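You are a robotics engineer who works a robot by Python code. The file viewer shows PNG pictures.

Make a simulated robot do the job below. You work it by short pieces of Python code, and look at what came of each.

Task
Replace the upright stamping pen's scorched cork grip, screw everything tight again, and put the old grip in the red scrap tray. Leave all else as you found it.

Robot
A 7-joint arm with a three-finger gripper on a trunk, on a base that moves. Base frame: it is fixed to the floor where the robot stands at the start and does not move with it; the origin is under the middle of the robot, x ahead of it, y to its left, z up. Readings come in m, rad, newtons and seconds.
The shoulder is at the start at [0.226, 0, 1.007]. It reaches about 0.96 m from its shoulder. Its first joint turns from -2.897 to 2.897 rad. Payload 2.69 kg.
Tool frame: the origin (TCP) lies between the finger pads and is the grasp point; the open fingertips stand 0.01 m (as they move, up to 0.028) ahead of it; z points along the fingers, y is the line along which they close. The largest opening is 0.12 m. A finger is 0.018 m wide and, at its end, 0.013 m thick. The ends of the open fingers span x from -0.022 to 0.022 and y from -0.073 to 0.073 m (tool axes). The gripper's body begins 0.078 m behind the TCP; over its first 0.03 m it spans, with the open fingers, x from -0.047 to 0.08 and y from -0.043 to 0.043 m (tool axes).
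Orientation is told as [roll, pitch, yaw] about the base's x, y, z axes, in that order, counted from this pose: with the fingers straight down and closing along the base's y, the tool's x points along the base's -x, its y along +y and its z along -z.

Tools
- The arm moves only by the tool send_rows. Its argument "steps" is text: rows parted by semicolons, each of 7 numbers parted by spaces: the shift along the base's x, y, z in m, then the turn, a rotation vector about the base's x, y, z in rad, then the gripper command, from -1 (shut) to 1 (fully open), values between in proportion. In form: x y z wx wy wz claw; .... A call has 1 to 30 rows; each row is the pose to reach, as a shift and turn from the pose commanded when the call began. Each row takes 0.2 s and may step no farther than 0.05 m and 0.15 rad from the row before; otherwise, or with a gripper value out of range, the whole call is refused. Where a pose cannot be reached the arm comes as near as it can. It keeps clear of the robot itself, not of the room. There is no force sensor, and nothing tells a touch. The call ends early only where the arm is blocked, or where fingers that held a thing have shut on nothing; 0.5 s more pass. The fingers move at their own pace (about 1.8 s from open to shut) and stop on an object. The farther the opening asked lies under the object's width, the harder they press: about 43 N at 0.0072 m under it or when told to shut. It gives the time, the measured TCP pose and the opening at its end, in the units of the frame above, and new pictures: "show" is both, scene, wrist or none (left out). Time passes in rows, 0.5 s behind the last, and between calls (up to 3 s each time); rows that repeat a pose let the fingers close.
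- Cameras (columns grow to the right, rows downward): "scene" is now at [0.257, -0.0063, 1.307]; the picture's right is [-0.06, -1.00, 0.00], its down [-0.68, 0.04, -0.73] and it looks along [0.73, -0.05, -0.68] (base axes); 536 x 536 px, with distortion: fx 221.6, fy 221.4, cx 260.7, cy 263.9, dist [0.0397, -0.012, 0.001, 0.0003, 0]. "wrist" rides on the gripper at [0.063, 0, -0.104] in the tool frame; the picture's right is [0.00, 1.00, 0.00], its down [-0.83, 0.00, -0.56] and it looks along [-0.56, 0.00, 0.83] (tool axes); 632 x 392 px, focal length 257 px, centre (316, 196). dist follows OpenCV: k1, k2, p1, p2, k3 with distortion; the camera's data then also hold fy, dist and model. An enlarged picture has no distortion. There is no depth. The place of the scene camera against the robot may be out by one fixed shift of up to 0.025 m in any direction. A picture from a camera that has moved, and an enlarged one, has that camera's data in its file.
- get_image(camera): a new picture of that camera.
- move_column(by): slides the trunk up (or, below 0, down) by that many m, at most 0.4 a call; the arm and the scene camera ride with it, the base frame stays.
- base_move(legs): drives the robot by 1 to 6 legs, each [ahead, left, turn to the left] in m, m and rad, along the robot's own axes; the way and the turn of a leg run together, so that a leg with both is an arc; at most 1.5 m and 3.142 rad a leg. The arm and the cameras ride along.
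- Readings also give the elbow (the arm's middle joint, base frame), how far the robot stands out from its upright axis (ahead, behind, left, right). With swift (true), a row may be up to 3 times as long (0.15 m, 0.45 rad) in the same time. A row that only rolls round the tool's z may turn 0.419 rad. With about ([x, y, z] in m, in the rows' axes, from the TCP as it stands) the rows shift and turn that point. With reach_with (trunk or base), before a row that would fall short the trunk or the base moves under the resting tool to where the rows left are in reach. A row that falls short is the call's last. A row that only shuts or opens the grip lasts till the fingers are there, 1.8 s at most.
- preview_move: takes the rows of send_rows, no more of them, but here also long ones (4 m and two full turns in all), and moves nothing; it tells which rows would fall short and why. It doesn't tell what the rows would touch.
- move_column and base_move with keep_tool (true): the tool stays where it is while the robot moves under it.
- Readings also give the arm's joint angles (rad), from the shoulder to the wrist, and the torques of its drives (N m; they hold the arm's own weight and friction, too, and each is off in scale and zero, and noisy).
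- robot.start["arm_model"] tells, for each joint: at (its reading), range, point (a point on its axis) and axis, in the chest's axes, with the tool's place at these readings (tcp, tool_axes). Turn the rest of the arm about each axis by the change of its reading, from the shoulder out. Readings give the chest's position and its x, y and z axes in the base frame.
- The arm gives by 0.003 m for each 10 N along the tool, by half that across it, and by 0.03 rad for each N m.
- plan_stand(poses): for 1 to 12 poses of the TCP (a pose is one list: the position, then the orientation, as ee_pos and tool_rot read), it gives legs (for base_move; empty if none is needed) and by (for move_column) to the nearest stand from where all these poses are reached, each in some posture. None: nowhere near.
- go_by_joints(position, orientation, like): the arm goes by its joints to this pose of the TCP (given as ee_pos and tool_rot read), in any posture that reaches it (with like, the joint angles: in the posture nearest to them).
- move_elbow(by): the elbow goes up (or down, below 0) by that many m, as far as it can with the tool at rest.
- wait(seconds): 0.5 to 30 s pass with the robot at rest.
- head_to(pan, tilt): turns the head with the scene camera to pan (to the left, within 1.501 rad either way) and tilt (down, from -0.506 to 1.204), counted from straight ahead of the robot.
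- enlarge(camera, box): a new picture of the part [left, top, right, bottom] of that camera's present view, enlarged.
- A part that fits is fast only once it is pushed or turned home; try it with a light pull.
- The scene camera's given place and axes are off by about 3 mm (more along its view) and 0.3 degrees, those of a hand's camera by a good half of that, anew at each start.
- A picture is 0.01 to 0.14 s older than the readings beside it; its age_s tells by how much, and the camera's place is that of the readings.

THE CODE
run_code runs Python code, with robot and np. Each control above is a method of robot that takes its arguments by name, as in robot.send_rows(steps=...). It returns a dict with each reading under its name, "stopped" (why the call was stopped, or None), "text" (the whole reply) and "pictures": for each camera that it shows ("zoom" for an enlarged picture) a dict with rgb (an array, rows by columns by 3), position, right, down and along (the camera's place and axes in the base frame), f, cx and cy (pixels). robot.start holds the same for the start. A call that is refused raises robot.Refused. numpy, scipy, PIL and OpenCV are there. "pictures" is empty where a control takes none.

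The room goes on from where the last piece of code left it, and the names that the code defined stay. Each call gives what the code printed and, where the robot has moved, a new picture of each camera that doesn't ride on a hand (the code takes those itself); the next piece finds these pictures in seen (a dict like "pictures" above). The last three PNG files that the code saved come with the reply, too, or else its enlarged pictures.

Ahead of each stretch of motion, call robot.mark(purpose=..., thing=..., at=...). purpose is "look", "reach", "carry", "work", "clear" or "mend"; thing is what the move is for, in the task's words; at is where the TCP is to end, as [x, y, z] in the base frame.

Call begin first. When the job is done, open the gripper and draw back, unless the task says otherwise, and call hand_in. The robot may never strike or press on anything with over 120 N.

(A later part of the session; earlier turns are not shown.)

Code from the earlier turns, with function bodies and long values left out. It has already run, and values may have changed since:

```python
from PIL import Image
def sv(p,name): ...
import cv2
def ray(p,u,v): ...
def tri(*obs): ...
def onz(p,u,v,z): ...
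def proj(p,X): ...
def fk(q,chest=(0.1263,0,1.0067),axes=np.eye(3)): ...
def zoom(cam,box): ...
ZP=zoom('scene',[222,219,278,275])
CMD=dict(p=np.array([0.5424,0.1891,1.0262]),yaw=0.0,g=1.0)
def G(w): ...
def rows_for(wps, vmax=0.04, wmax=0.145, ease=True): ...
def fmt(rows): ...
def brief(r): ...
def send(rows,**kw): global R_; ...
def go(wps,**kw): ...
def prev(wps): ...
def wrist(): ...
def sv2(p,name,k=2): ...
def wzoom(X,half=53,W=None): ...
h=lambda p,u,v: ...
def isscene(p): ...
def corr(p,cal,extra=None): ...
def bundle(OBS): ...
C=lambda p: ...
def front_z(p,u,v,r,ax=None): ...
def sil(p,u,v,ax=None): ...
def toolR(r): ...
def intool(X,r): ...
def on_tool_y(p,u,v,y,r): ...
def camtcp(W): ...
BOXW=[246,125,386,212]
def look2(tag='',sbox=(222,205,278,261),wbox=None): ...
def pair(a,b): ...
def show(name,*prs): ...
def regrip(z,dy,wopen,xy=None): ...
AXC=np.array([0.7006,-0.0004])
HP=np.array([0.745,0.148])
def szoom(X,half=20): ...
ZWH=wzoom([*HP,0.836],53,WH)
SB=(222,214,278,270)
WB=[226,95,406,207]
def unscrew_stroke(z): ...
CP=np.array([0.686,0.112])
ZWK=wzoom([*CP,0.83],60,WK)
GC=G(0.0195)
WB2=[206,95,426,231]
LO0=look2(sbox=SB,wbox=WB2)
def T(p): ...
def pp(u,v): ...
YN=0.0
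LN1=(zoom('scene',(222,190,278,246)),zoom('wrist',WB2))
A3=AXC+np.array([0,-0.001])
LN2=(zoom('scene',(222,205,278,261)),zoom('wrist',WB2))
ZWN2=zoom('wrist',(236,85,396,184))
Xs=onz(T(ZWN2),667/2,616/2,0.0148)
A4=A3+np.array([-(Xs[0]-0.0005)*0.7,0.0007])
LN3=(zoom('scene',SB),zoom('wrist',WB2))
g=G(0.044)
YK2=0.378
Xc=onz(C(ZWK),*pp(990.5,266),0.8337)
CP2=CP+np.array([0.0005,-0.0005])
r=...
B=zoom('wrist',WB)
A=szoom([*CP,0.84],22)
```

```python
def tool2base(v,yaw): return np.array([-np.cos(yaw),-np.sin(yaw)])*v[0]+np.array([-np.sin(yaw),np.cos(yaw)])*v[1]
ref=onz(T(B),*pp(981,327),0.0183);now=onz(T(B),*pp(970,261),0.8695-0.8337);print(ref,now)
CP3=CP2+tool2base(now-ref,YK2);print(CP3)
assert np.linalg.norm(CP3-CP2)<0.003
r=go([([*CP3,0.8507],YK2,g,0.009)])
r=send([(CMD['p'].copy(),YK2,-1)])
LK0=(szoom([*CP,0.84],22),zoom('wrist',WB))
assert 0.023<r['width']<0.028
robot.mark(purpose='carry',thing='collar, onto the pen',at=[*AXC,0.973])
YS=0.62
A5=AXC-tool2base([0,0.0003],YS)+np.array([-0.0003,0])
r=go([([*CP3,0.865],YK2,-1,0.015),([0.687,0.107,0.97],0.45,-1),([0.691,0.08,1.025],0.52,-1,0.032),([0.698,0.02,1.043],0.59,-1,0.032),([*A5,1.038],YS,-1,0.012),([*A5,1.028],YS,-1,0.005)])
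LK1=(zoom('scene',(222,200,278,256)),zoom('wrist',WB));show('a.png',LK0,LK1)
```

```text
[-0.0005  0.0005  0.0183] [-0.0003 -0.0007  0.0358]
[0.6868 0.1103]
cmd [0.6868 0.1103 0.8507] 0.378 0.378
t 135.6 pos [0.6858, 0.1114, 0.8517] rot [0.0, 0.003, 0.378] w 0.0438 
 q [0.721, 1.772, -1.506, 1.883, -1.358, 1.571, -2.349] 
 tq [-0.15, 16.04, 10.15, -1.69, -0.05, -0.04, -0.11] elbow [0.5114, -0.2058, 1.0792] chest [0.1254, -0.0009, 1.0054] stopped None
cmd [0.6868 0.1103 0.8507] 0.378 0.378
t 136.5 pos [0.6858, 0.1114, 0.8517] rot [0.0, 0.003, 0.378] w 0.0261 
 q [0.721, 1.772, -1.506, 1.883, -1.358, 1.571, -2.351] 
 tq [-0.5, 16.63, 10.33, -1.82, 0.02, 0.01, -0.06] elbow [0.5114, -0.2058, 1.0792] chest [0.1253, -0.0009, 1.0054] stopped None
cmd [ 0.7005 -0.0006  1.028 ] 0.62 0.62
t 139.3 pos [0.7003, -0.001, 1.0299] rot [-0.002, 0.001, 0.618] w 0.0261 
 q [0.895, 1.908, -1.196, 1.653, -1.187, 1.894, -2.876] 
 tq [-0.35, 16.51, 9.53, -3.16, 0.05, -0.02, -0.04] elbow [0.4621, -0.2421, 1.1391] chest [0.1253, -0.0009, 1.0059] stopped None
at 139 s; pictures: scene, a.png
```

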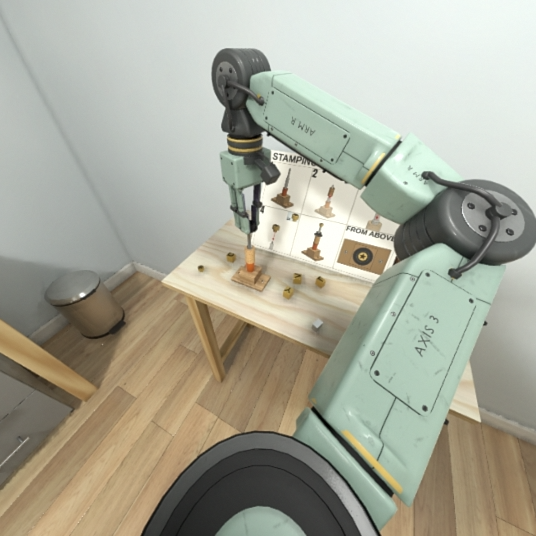

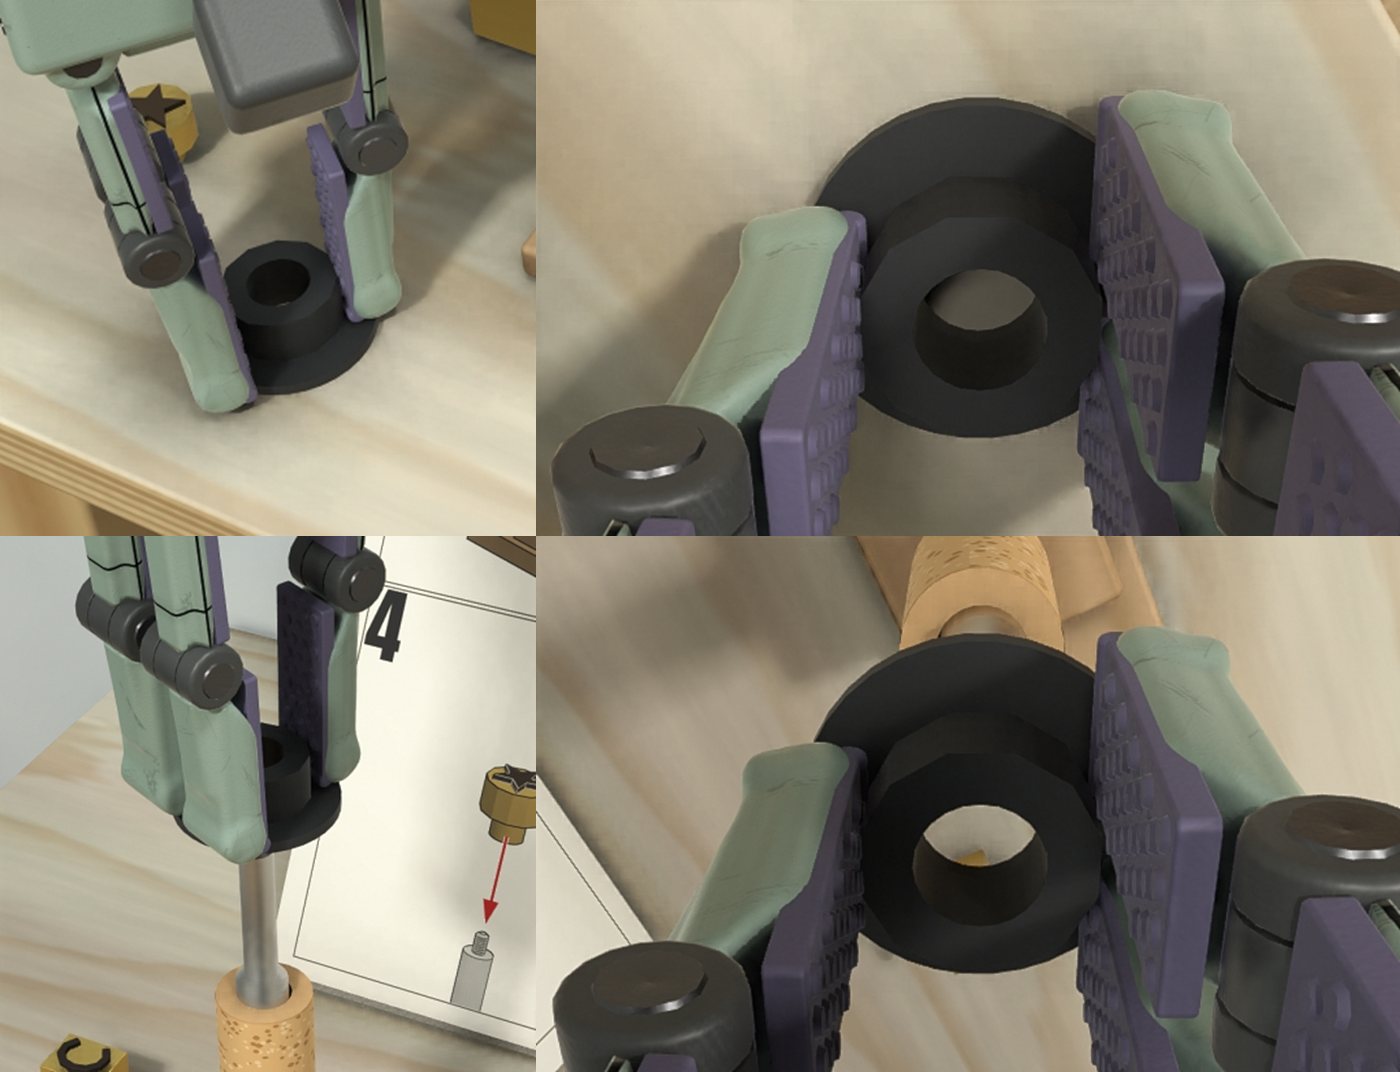

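```python
A5=A5+np.array([-0.0003,0.0007])
r=go([([*A5,1.012],YS,-1,0.006),([*A5,0.983],YS,-1,0.01)])
LK2=look2(sbox=SB,wbox=WB);show('a.png',LK2)
ZK2=zoom('wrist',(266,135,372,201));sv2(ZK2,'b.png')
```

```text
cmd [0.7002 0.0001 0.983 ] 0.62 0.62
t 140.9 pos [0.699, -0.0002, 0.9828] rot [-0.002, 0.001, 0.618] w 0.0261 
 q [0.916, 1.841, -1.244, 1.74, -1.239, 1.833, -2.848] 
 tq [-0.95, 16.25, 9.66, -2.38, -0.08, -0.04, -0.03] elbow [0.4656, -0.2514, 1.1158] chest [0.1252, -0.0009, 1.0059] stopped None
at 141 s; pictures: scene, a.png, b.png
```

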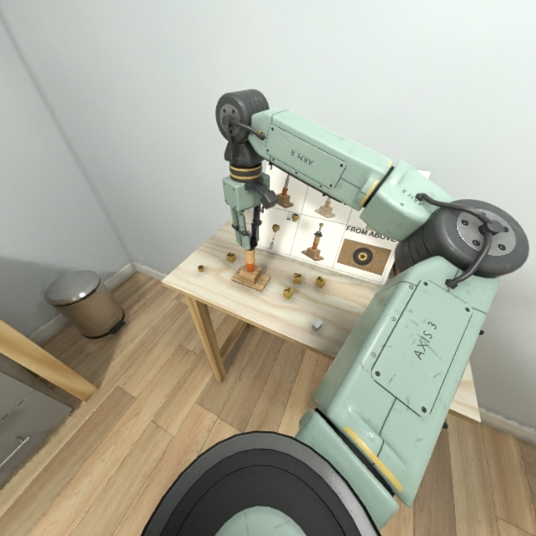

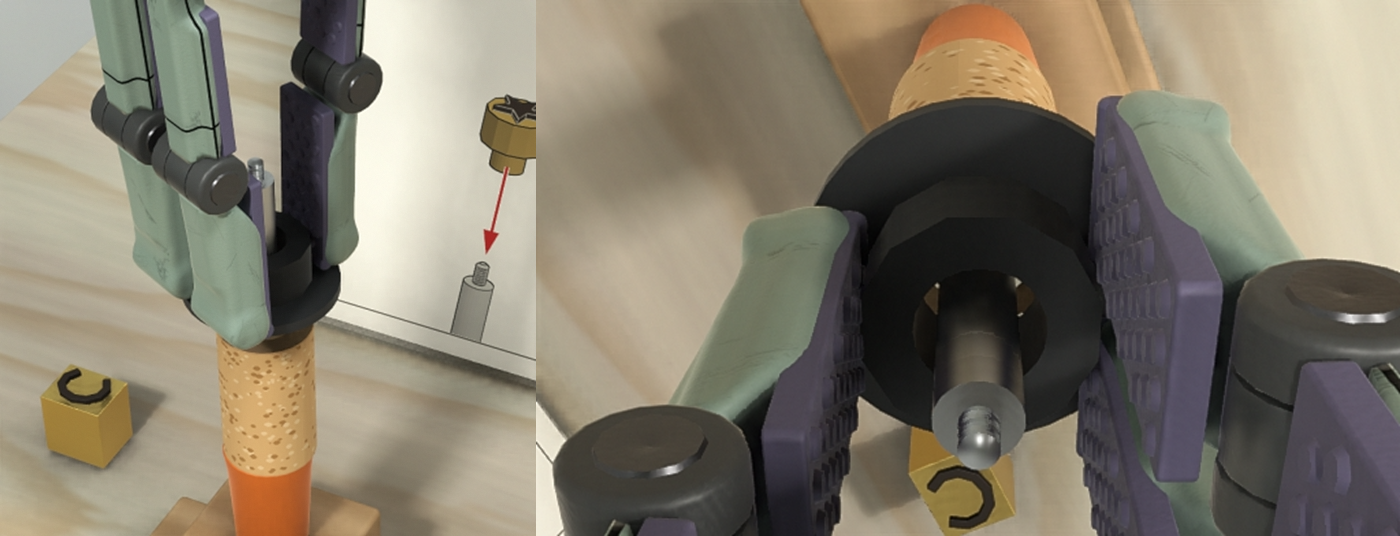

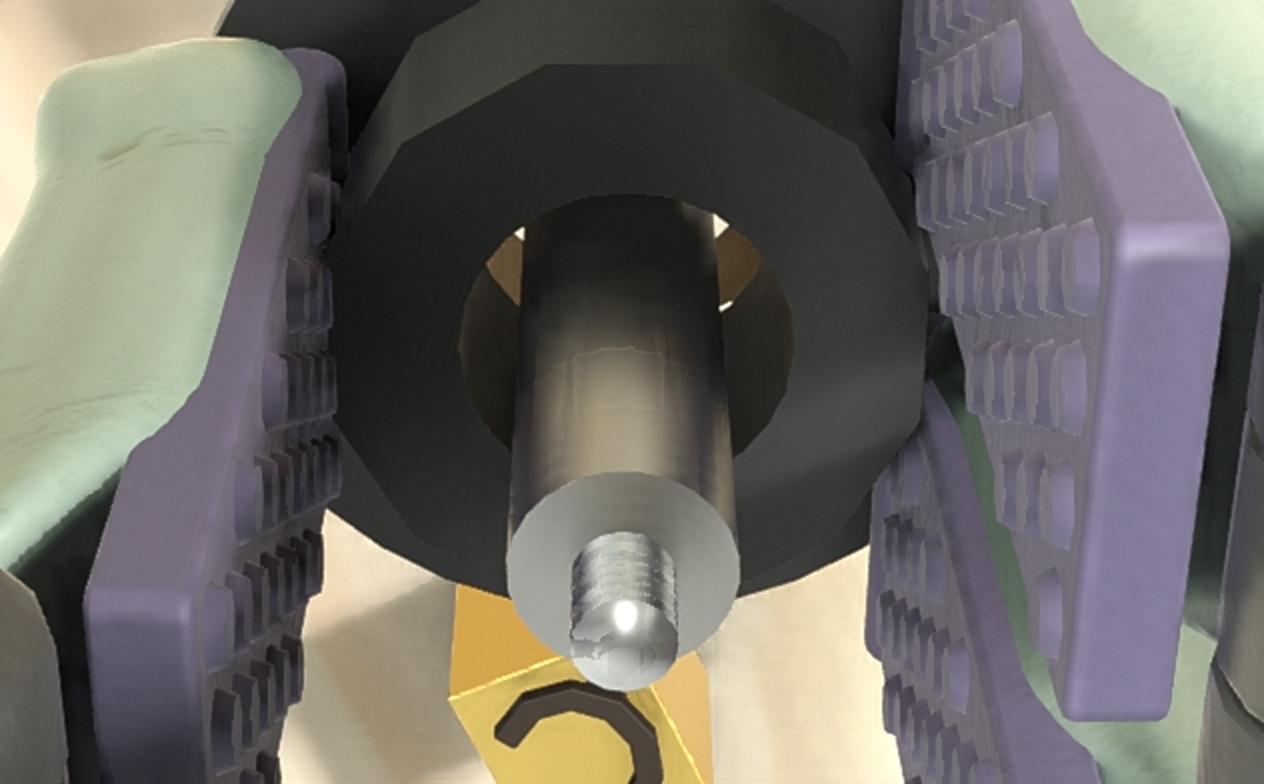

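```python
print(onz(T(LK2[1]),*pp(978.5,421),0.9835-0.9844),onz(T(LK2[1]),*pp(983.5,999),0.9748-0.9844))
robot.mark(purpose='work',thing='collar: screw it tight',at=[*AXC,0.970])
r=go([([*AXC,0.9718],YS,-1,0.003)])
LK3=look2(sbox=SB,wbox=WB);show('a.png',LK3)
```

```text
[-0.0011  0.0001 -0.0009] [-0.0004  0.0005 -0.0096]
cmd [ 0.7006 -0.0004  0.9718] 0.62 0.62
t 141.8 pos [0.6998, -0.0012, 0.9757] rot [-0.002, -0.001, 0.618] w 0.0261 
 q [0.918, 1.831, -1.255, 1.751, -1.251, 1.822, -2.847] 
 tq [-1.12, 14.18, 7.29, -1.74, 0.09, -0.07, -0.12] elbow [0.4636, -0.2539, 1.1113] chest [0.127, -0.0002, 1.006] stopped None
at 142 s; pictures: scene, a.png
```

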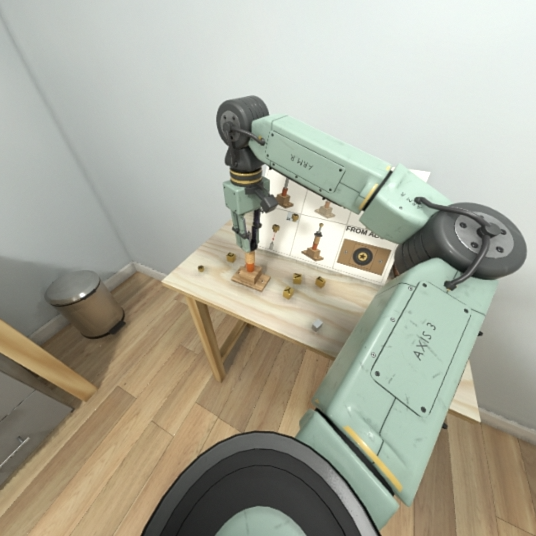

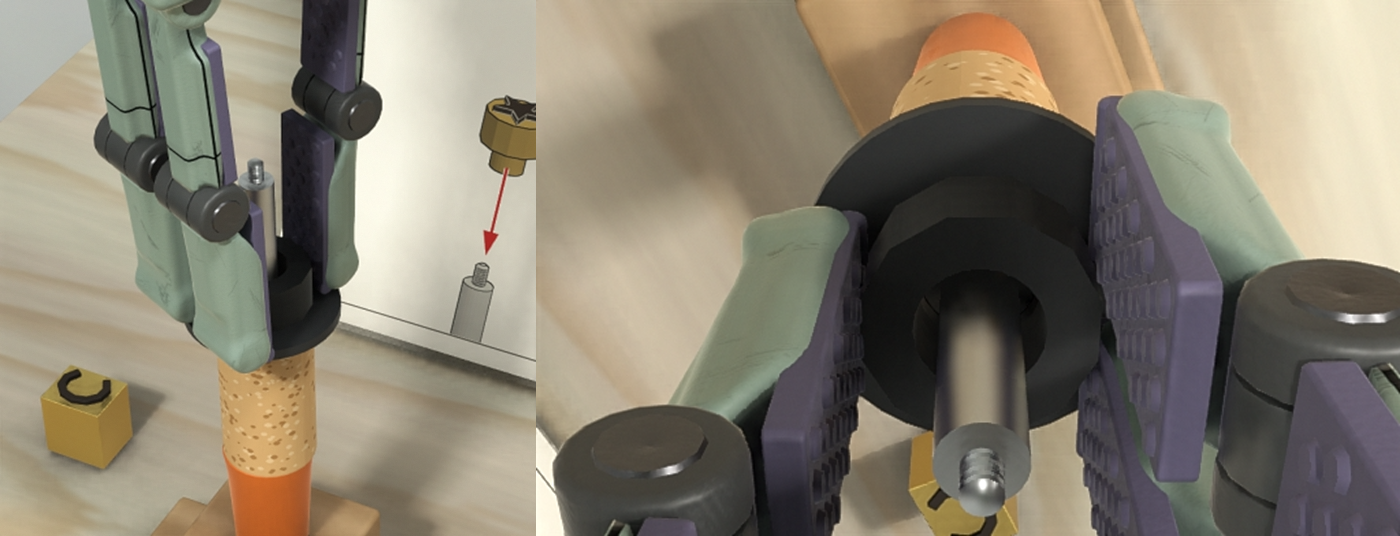

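```python
r=go([(None,YS-0.6,-1,0.04,0.2),(None,YS-2.8,-1,0.04,0.37),([*AXC,0.9712],YS-2.94,-1),(None,-5.14,-1,0.04,0.37)])
LK4=look2(sbox=SB,wbox=WB);show('a.png',LK3,LK4)
```

```text
cmd [ 0.7006 -0.0004  0.9712] -5.14 1.143
t 145.8 pos [0.6996, -0.0006, 0.9739] rot [-0.002, 0.001, 1.149] w 0.0261 
 q [0.963, 2.0, -1.391, 1.752, -1.117, 1.656, 2.841] 
 tq [-0.76, 14.66, 8.32, -2.69, 0.2, -0.29, 0.0] elbow [0.4382, -0.2455, 1.1643] chest [0.127, -0.0003, 1.0062] stopped None
at 146 s; pictures: scene, a.png
```

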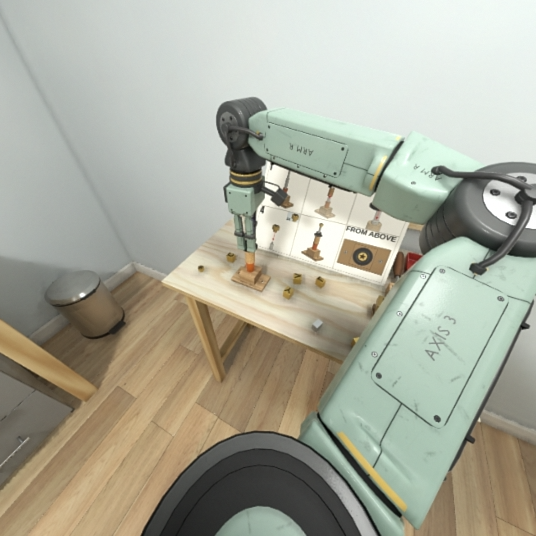

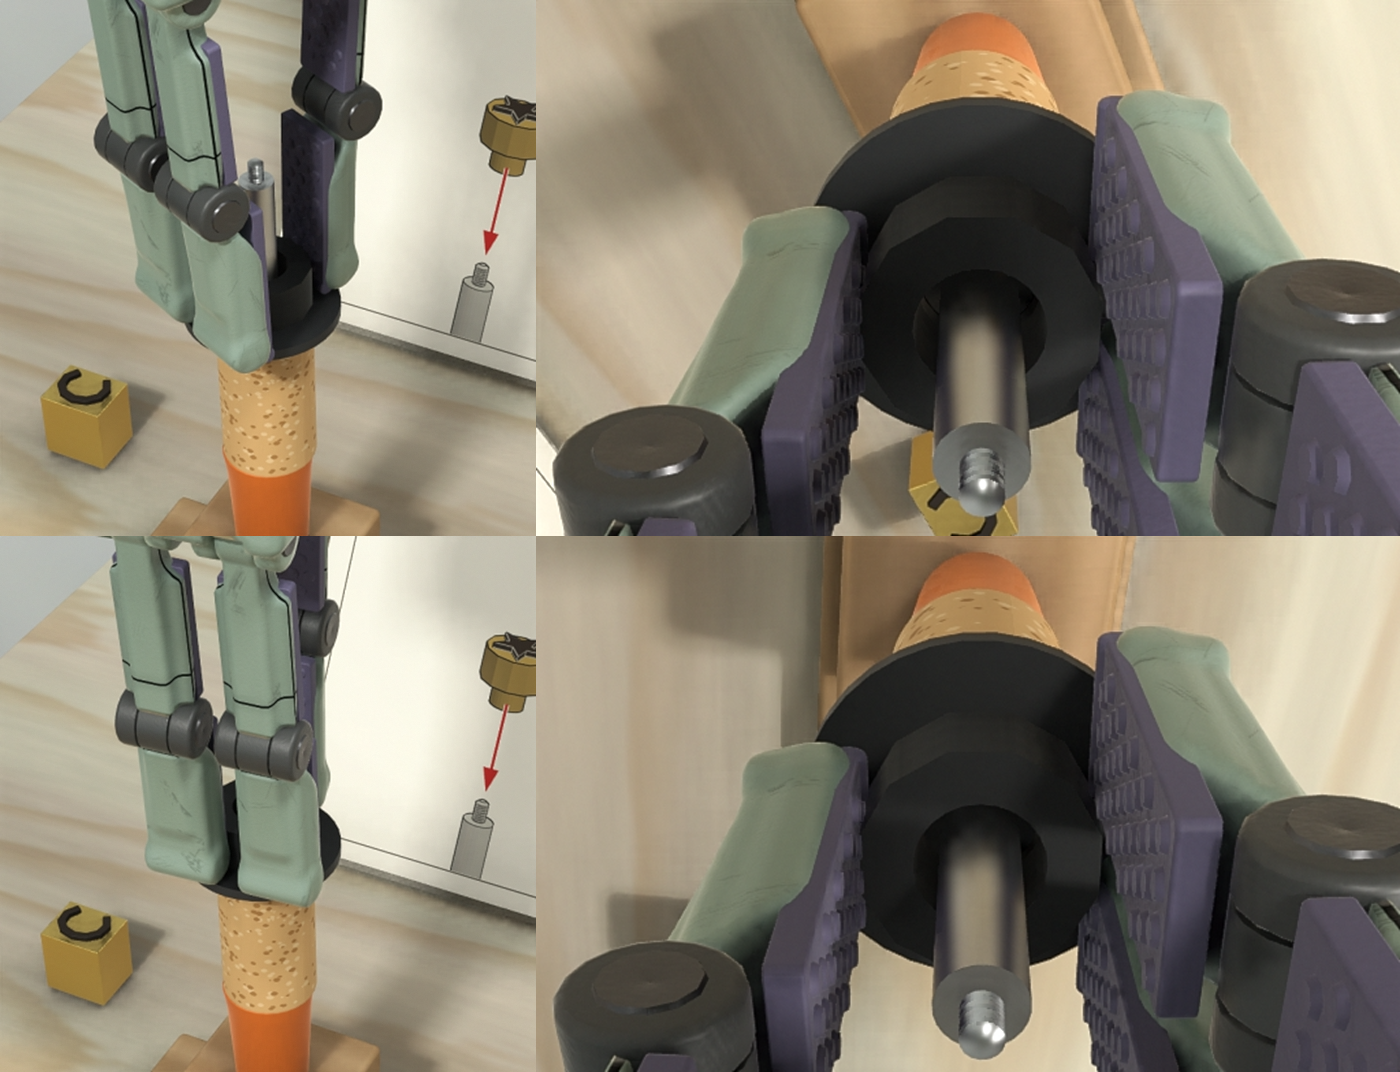

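```python
regrip(0.9730,5.76,0.042,AXC)
r=go([([*AXC,0.9716],YS-0.14,-1),(None,-5.14,-1,0.04,0.38)])
LK5=look2(sbox=SB,wbox=WB)
assert abs(r['joint torques'][6])<0.2
regrip(0.9720,5.76,0.042,AXC)
r=go([([*AXC,0.9706],YS-0.14,-1),(None,-4.7,-1,0.04,0.38)])
LK6=look2(sbox=SB,wbox=WB);show('a.png',LK5,LK6)
```

```text
cmd [ 0.7006 -0.0004  0.973 ] 0.62 0.62
t 150.1 pos [0.7009, -0.0005, 0.974] rot [0.006, -0.001, 0.624] w 0.0415 
 q [0.908, 1.798, -1.234, 1.751, -1.272, 1.848, -2.843] 
 tq [-0.59, 16.8, 9.6, -2.09, -0.08, 0.13, -0.09] elbow [0.4676, -0.2543, 1.0967] chest [0.1273, -0.0002, 1.0062] stopped None
cmd [ 0.7006 -0.0004  0.973 ] 0.62 0.62
t 151.0 pos [0.7002, -0.0006, 0.9743] rot [0.004, -0.002, 0.618] w 0.026 
 q [0.909, 1.798, -1.234, 1.751, -1.272, 1.848, -2.836] 
 tq [0.04, 16.73, 9.73, -2.23, -0.1, 0.18, -0.08] elbow [0.4649, -0.2551, 1.1005] chest [0.1273, -0.0001, 1.0062] stopped None
cmd [ 0.7006 -0.0004  0.9716] -5.14 1.143
t 154.7 pos [0.7009, 0.0002, 0.9727] rot [0.003, -0.002, 1.144] w 0.0256 
 q [0.967, 2.025, -1.412, 1.749, -1.091, 1.634, 2.831] 
 tq [-0.4, 15.82, 9.51, -3.65, 0.06, -0.2, -0.03] elbow [0.4374, -0.2468, 1.1678] chest [0.1273, -0.0003, 1.0057] stopped None
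cmd [ 0.7006 -0.0004  0.972 ] 0.62 0.62
t 158.9 pos [0.6996, -0.0011, 0.973] rot [0.004, 0.0, 0.625] w 0.0414 
 q [0.915, 1.81, -1.246, 1.754, -1.262, 1.834, -2.847] 
 tq [-0.58, 16.24, 9.87, -2.46, 0.04, 0.09, -0.06] elbow [0.4608, -0.2574, 1.1023] chest [0.1255, 0.0002, 1.0063] stopped None
cmd [ 0.7006 -0.0004  0.972 ] 0.62 0.62
t 159.8 pos [0.7, -0.0012, 0.9728] rot [0.004, 0.0, 0.623] w 0.0262 
 q [0.915, 1.81, -1.246, 1.752, -1.262, 1.834, -2.845] 
 tq [-0.55, 16.97, 9.92, -2.55, -0.1, -0.09, -0.02] elbow [0.4608, -0.2574, 1.1023] chest [0.1256, 0.0002, 1.0063] stopped None
cmd [ 0.7006 -0.0004  0.9706] -4.7 1.583
t 163.3 pos [0.7017, -0.0011, 0.9715] rot [0.002, 0.001, 1.584] w 0.0262 
 q [0.96, 1.986, -1.386, 1.752, -1.127, 1.667, 2.409] 
 tq [-0.28, 16.18, 10.01, -3.4, 0.04, -0.15, 0.03] elbow [0.4431, -0.2459, 1.1564] chest [0.1262, -0.0002, 1.0076] stopped None
at 163 s; pictures: scene, a.png
```

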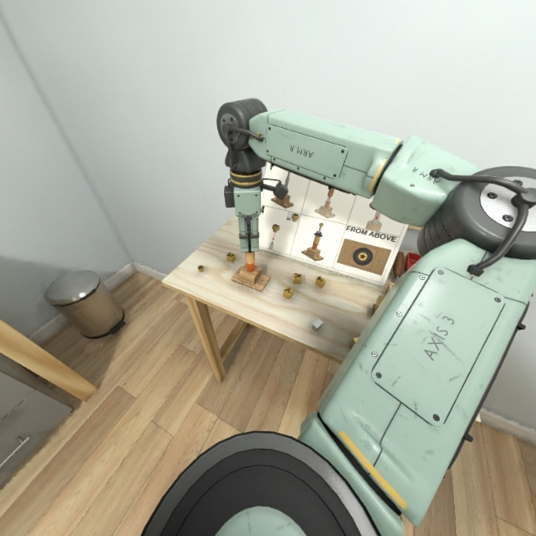

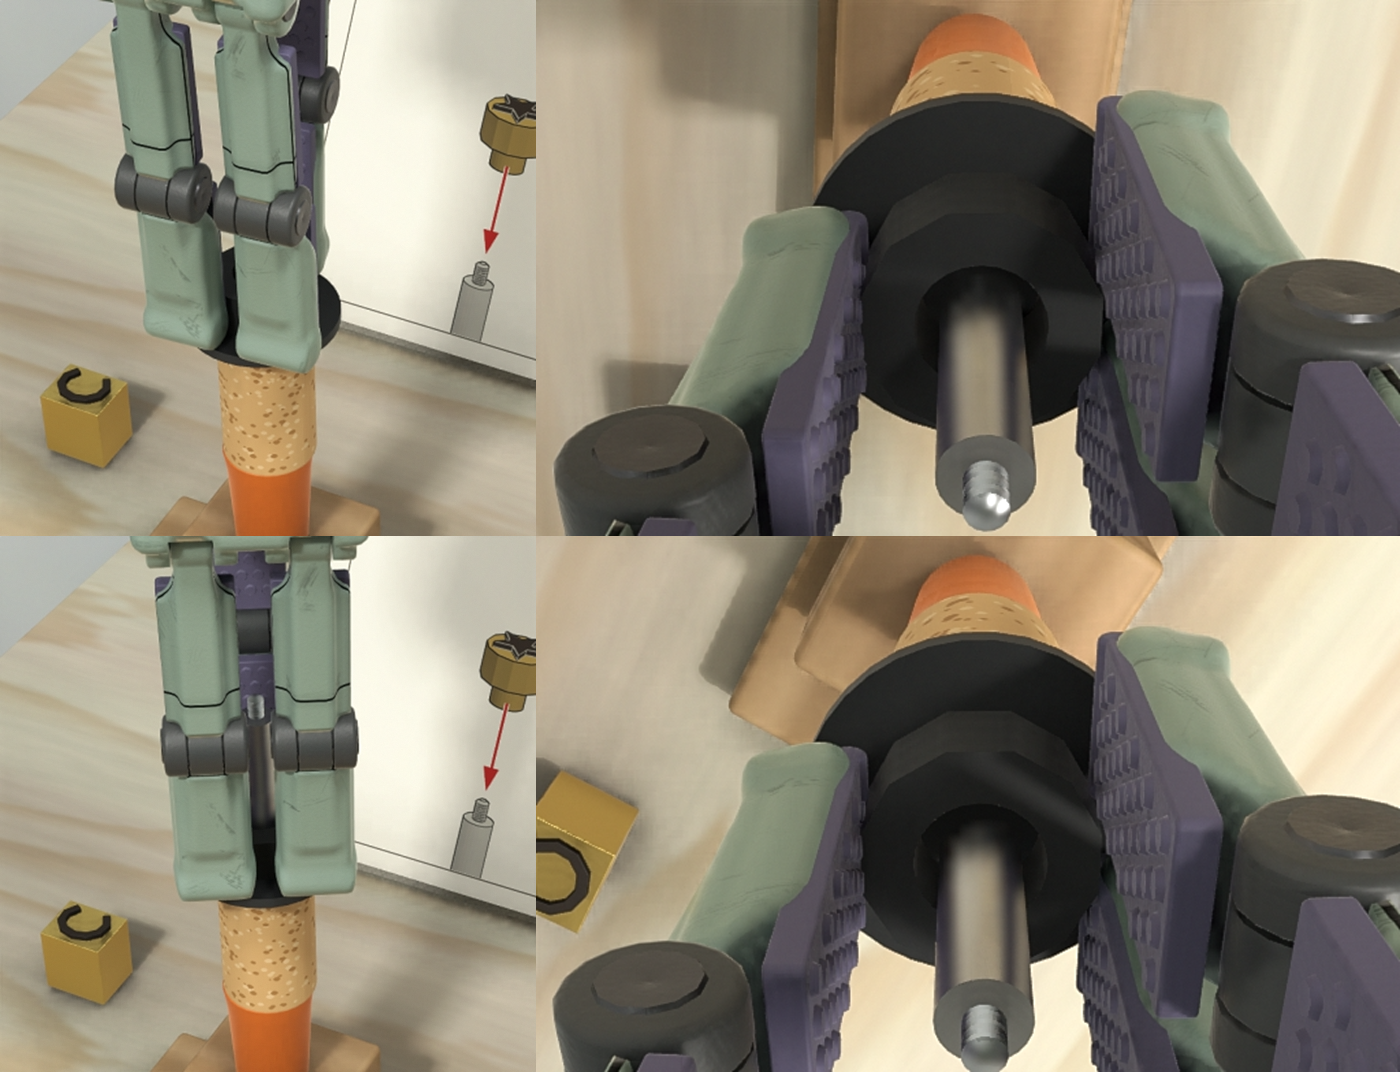

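```python
r=go([(None,-5.18,-1,0.04,0.16)])
LK7=look2(sbox=SB,wbox=WB);show('a.png',LK6,LK7)
```

```text
cmd [ 0.7006 -0.0004  0.9706] -5.18 1.103
t 164.3 pos [0.7015, -0.0012, 0.9714] rot [0.001, 0.0, 1.107] w 0.0262 
 q [0.96, 1.988, -1.384, 1.751, -1.126, 1.667, 2.887] 
 tq [-1.07, 16.25, 9.65, -4.93, -0.45, -0.51, 0.0] elbow [0.4431, -0.2459, 1.1564] chest [0.1254, 0.0002, 1.0063] stopped None
at 164 s; pictures: scene, a.png
```

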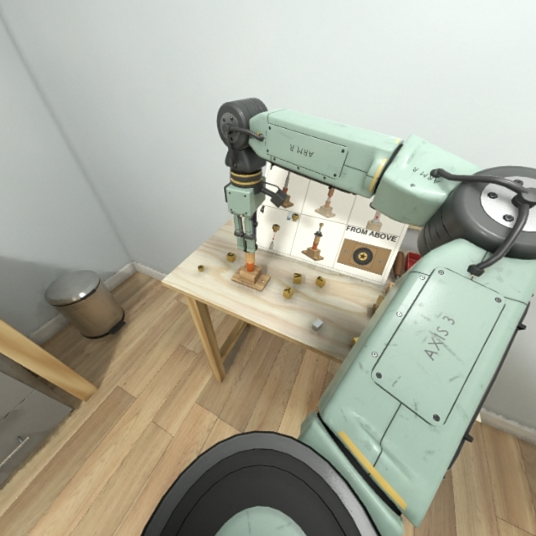

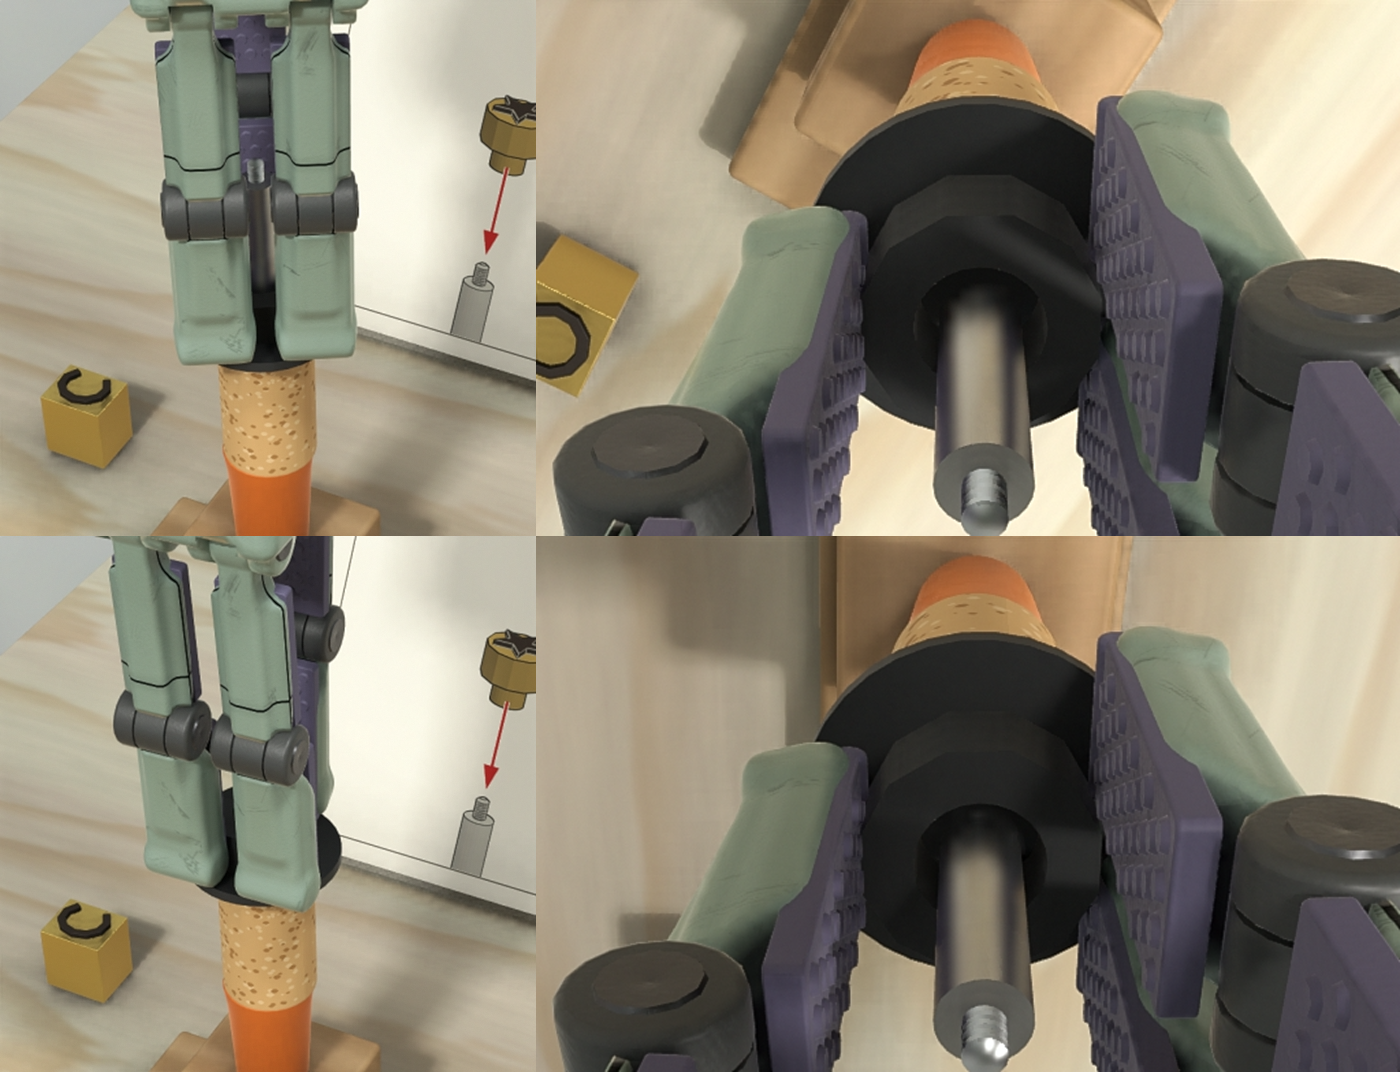

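```python
regrip(0.9706,5.76,0.042,AXC)
LT=[look2(sbox=SB,wbox=WB)]
for d in (0.8,0.4,0.4,0.3,0.3,0.3,0.3):
    r=go([(None,CMD['yaw']-d,-1,0.04,0.2)])
    LT.append(look2(sbox=SB,wbox=WB))
    if r['joint torques'][6]>0.08: break
show('a.png',LT[0],LT[-1])
```

```text
cmd [ 0.7006 -0.0004  0.9706] 0.58 0.58
t 168.4 pos [0.7007, -0.0013, 0.9716] rot [0.005, 0.001, 0.582] w 0.0416 
 q [0.929, 1.847, -1.278, 1.756, -1.234, 1.794, -2.815] 
 tq [-0.01, 16.16, 10.01, -2.39, -0.07, -0.03, -0.01] elbow [0.4602, -0.2536, 1.1177] chest [0.1247, 0.0002, 1.0087] stopped None
cmd [ 0.7006 -0.0004  0.9706] 0.58 0.58
t 169.4 pos [0.701, -0.0017, 0.9714] rot [0.004, -0.001, 0.58] w 0.026 
 q [0.929, 1.847, -1.278, 1.756, -1.236, 1.794, -2.815] 
 tq [-1.18, 16.8, 9.81, -2.19, 0.23, -0.04, 0.0] elbow [0.46, -0.2565, 1.1172] chest [0.1248, 0.0001, 1.0086] stopped None
cmd [ 0.7006 -0.0004  0.9706] -0.22 -0.22
t 170.6 pos [0.7007, -0.0014, 0.9712] rot [0.004, -0.002, -0.219] w 0.026 
 q [0.953, 1.927, -1.339, 1.759, -1.173, 1.712, -2.046] 
 tq [0.32, 16.14, 9.42, -3.15, -0.01, -0.02, -0.11] elbow [0.4508, -0.2537, 1.1428] chest [0.1248, 0.0003, 1.0086] stopped None
cmd [ 0.7006 -0.0004  0.9706] -0.62 -0.62
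t 171.3 pos [0.7007, -0.0012, 0.9711] rot [0.005, 0.0, -0.619] w 0.026 
 q [0.963, 1.974, -1.374, 1.759, -1.136, 1.67, -1.663] 
 tq [0.7, 16.31, 8.96, -4.99, -0.72, 0.04, 0.0] elbow [0.4404, -0.2468, 1.1529] chest [0.1254, 0.0005, 1.0067] stopped None
cmd [ 0.7006 -0.0004  0.9706] -1.02 -1.02
t 172.1 pos [0.6998, 0.0007, 0.9704] rot [0.003, 0.002, -1.016] w 0.026 
 q [0.962, 1.965, -1.368, 1.758, -1.141, 1.677, -1.262] 
 tq [1.25, 15.71, 8.57, -4.14, -0.68, -0.1, 0.1] elbow [0.4415, -0.2477, 1.153] chest [0.1253, 0.0005, 1.0069] stopped None
at 172 s; pictures: scene, a.png
```

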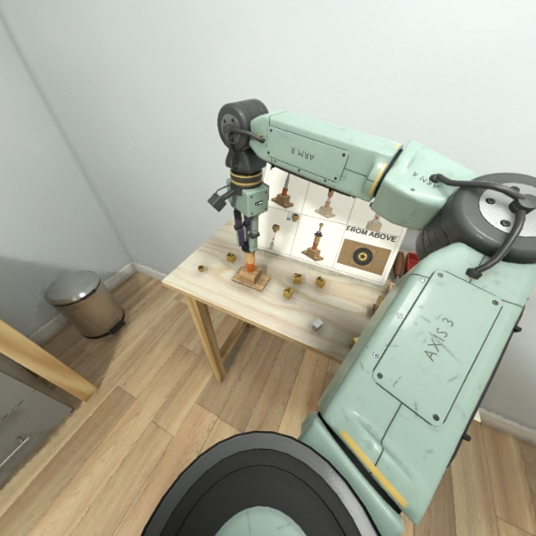

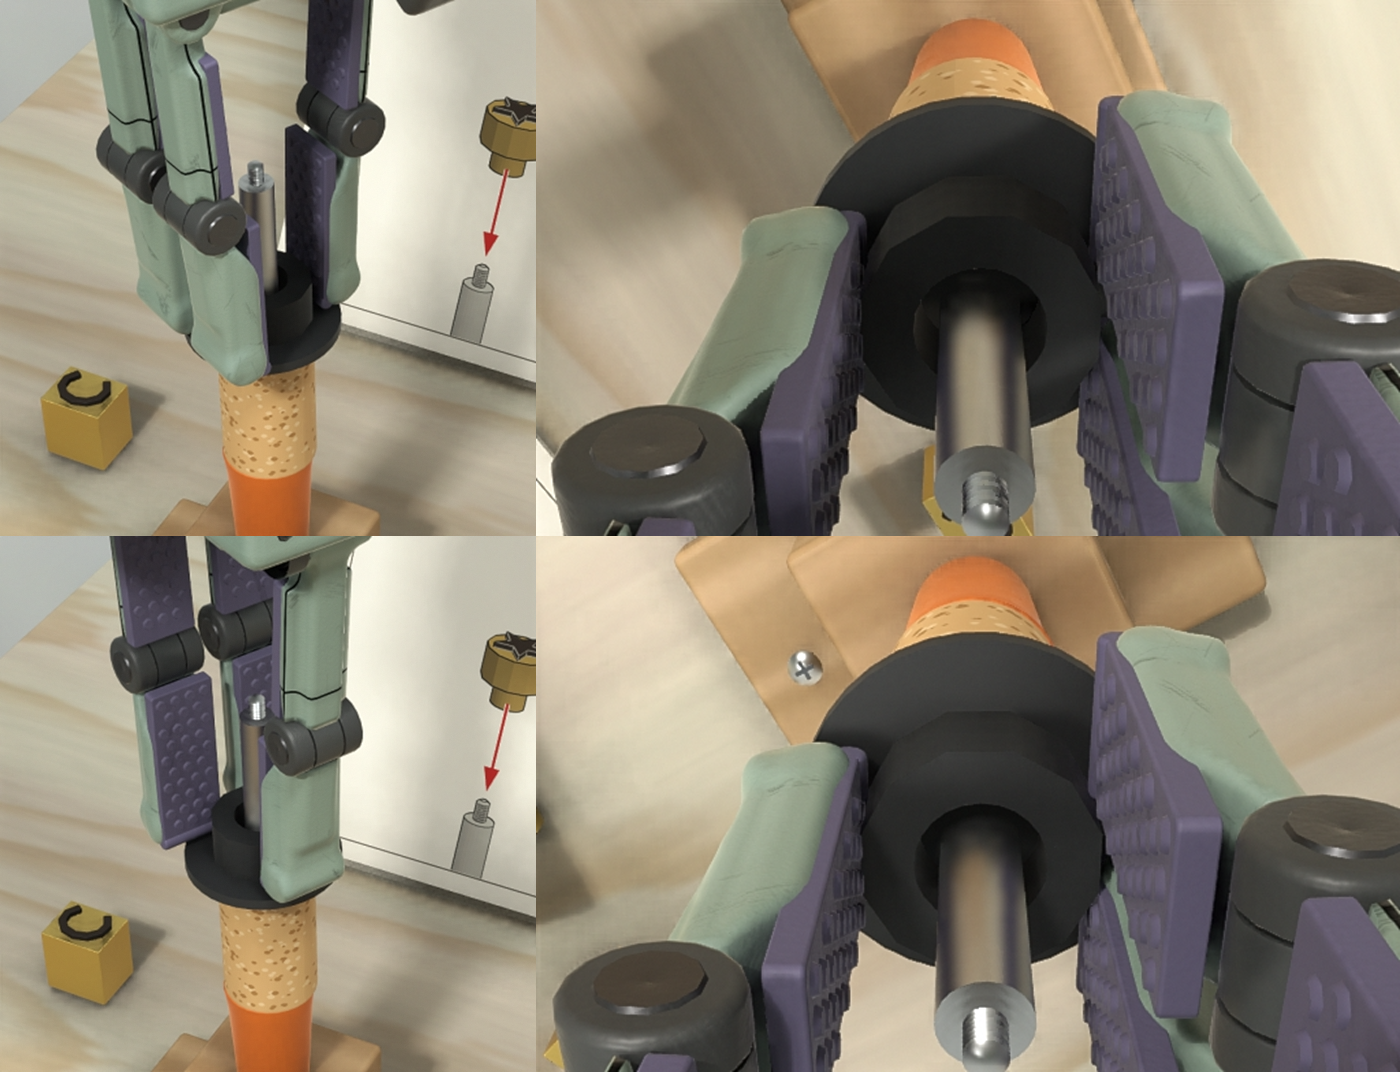

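```python
r=go([(None,CMD['yaw']-0.2,-1,0.04,0.1)])
LT.append(look2(sbox=SB,wbox=WB))
def bright(p,g=0.5):
    q=dict(p);q['rgb']=(255*(p['rgb']/255.)**g).astype(np.uint8);return q
show('a.png',(LT[-2][0],bright(LT[-2][1])),(LT[-1][0],bright(LT[-1][1])))
```

```text
cmd [ 0.7006 -0.0004  0.9706] -1.22 -1.22
t 172.9 pos [0.6999, 0.0007, 0.9704] rot [0.002, 0.001, -1.204] w 0.026 
 q [0.965, 1.99, -1.386, 1.758, -1.122, 1.658, -1.082] 
 tq [1.35, 16.1, 8.86, -4.58, -0.26, 0.43, 0.31] elbow [0.4409, -0.2482, 1.1589] chest [0.1256, 0.0004, 1.0067] stopped None
at 173 s; pictures: scene, a.png
```

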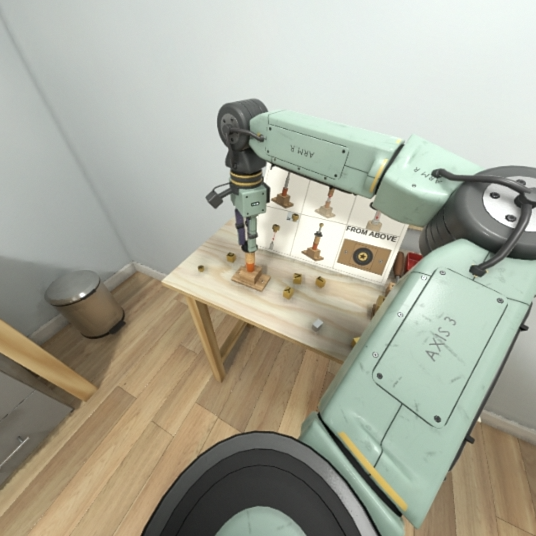

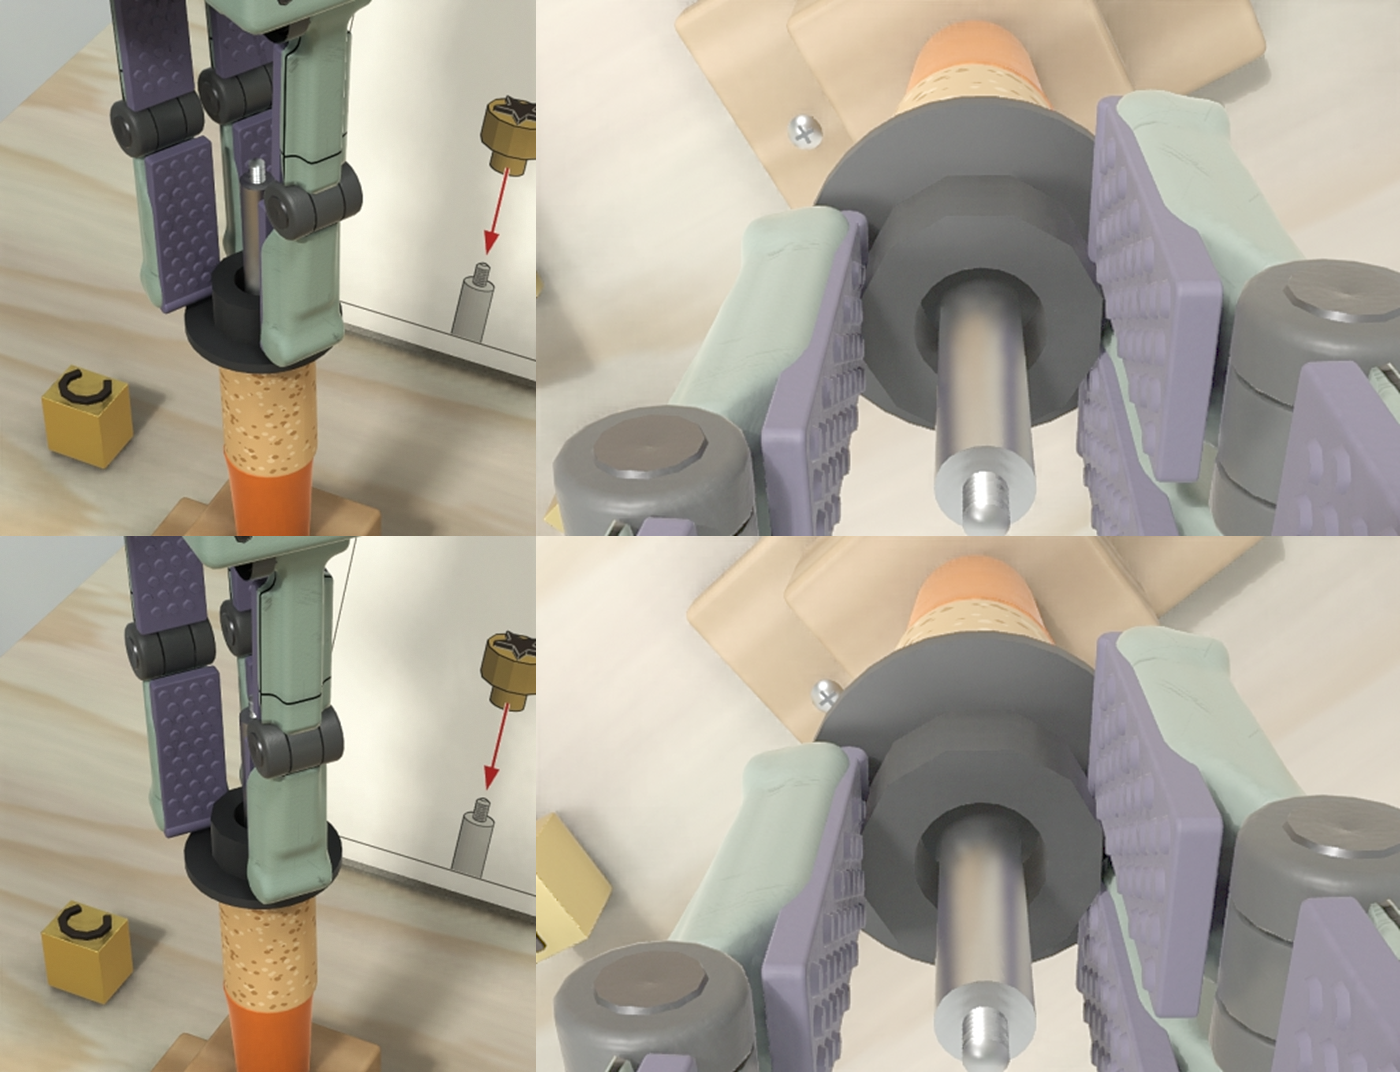

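```python
Za=zoom('wrist',(266,125,372,191))
r=go([(None,CMD['yaw']-0.11,-1,0.04,0.06)])
Zb=zoom('wrist',(266,125,372,191))
Image.fromarray(cv2.resize(np.vstack([bright(Za,.6)['rgb'],bright(Zb,.6)['rgb']]),None,fx=1.5,fy=1.5,interpolation=cv2.INTER_CUBIC)).save('a.png')
```

```text
cmd [ 0.7006 -0.0004  0.9706] -1.33 -1.33
t 173.5 pos [0.6999, 0.0006, 0.9703] rot [0.002, 0.002, -1.308] w 0.0256 
 q [0.956, 1.944, -1.353, 1.759, -1.159, 1.696, -0.958] 
 tq [1.97, 15.74, 9.1, -4.39, -0.57, 0.56, 0.47] elbow [0.4454, -0.2531, 1.1481] chest [0.1262, -0.0009, 1.008] stopped None
at 174 s; pictures: scene, a.png
```

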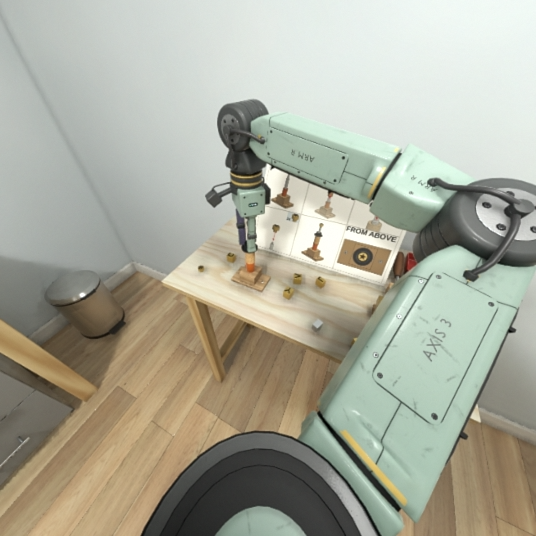

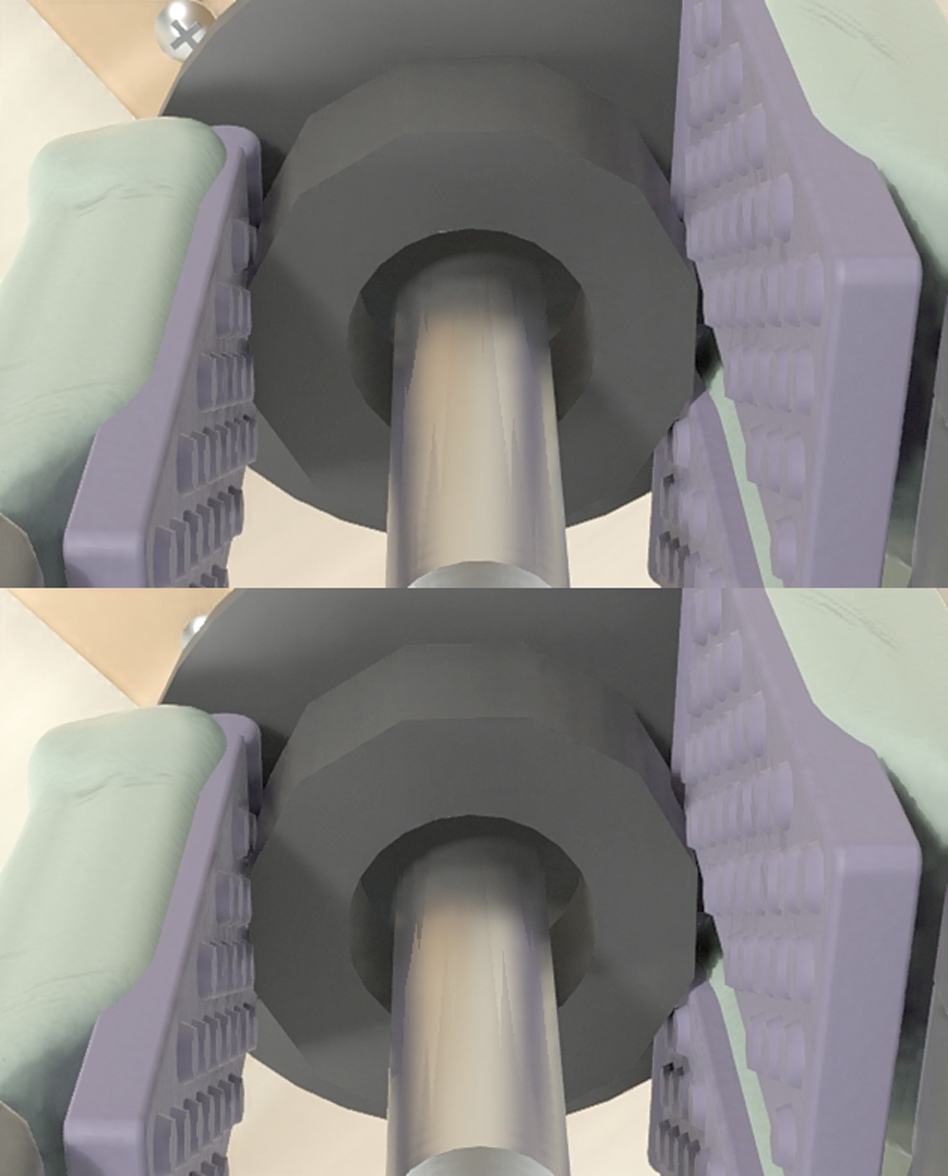

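```python
Xh=onz(C(ZWH),*pp(993.2,251),0.8361);print(Xh)
robot.mark(purpose='clear',thing='collar',at=[*AXC,1.035])
g=G(0.040);y=CMD['yaw'];P_=CMD['p'].copy()
r=send([(P_,y,g),(np.array([*AXC,0.985]),y+0.05,g),(np.array([*AXC,1.01]),y+0.19,g),(np.array([*AXC,1.035]),y+0.33,g)])
YH2=0.28
HP2=np.array([0.7453,0.1474])
robot.mark(purpose='reach',thing='star head',at=[*HP2,0.8495])
r=go([([0.712,0.04,1.04],-0.72,g),([0.735,0.115,1.0],-0.29,g),([*HP2,0.93],0.14,g),([*HP2,0.89],YH2,g,0.025),([*HP2,0.868],YH2,g,0.012)])
B=zoom('wrist',BOXW);A=szoom([*HP,0.84],22);show('a.png',(A,B))
ZC=zoom('scene',[222,219,278,275]);Image.fromarray(np.hstack([ZP['rgb'],ZC['rgb']])).save('b.png')
```

```text
[0.7454 0.1471 0.8361]
cmd [ 0.7006 -0.0004  1.035 ] -1.0 -1.0
t 175.2 pos [0.7004, 0.0003, 1.034] rot [0.001, 0.001, -0.999] w 0.0395 
 q [0.92, 1.979, -1.248, 1.648, -1.124, 1.831, -1.288] 
 tq [-0.35, 15.96, 9.13, -3.23, -0.09, -0.04, -0.02] elbow [0.4506, -0.2387, 1.1617] chest [0.1261, -0.0011, 1.0079] stopped None
cmd [0.7453 0.1474 0.868 ] 0.28 0.28
t 178.1 pos [0.746, 0.1468, 0.8683] rot [0.004, 0.002, 0.278] w 0.0395 
 q [0.539, 1.695, -1.447, 1.611, -1.436, 1.689, -2.334] 
 tq [-0.48, 18.93, 10.72, -0.91, 0.05, 0.02, -0.02] elbow [0.5499, -0.1519, 1.0564] chest [0.1261, -0.0011, 1.008] stopped None
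at 178 s; pictures: scene, a.png, b.png
```

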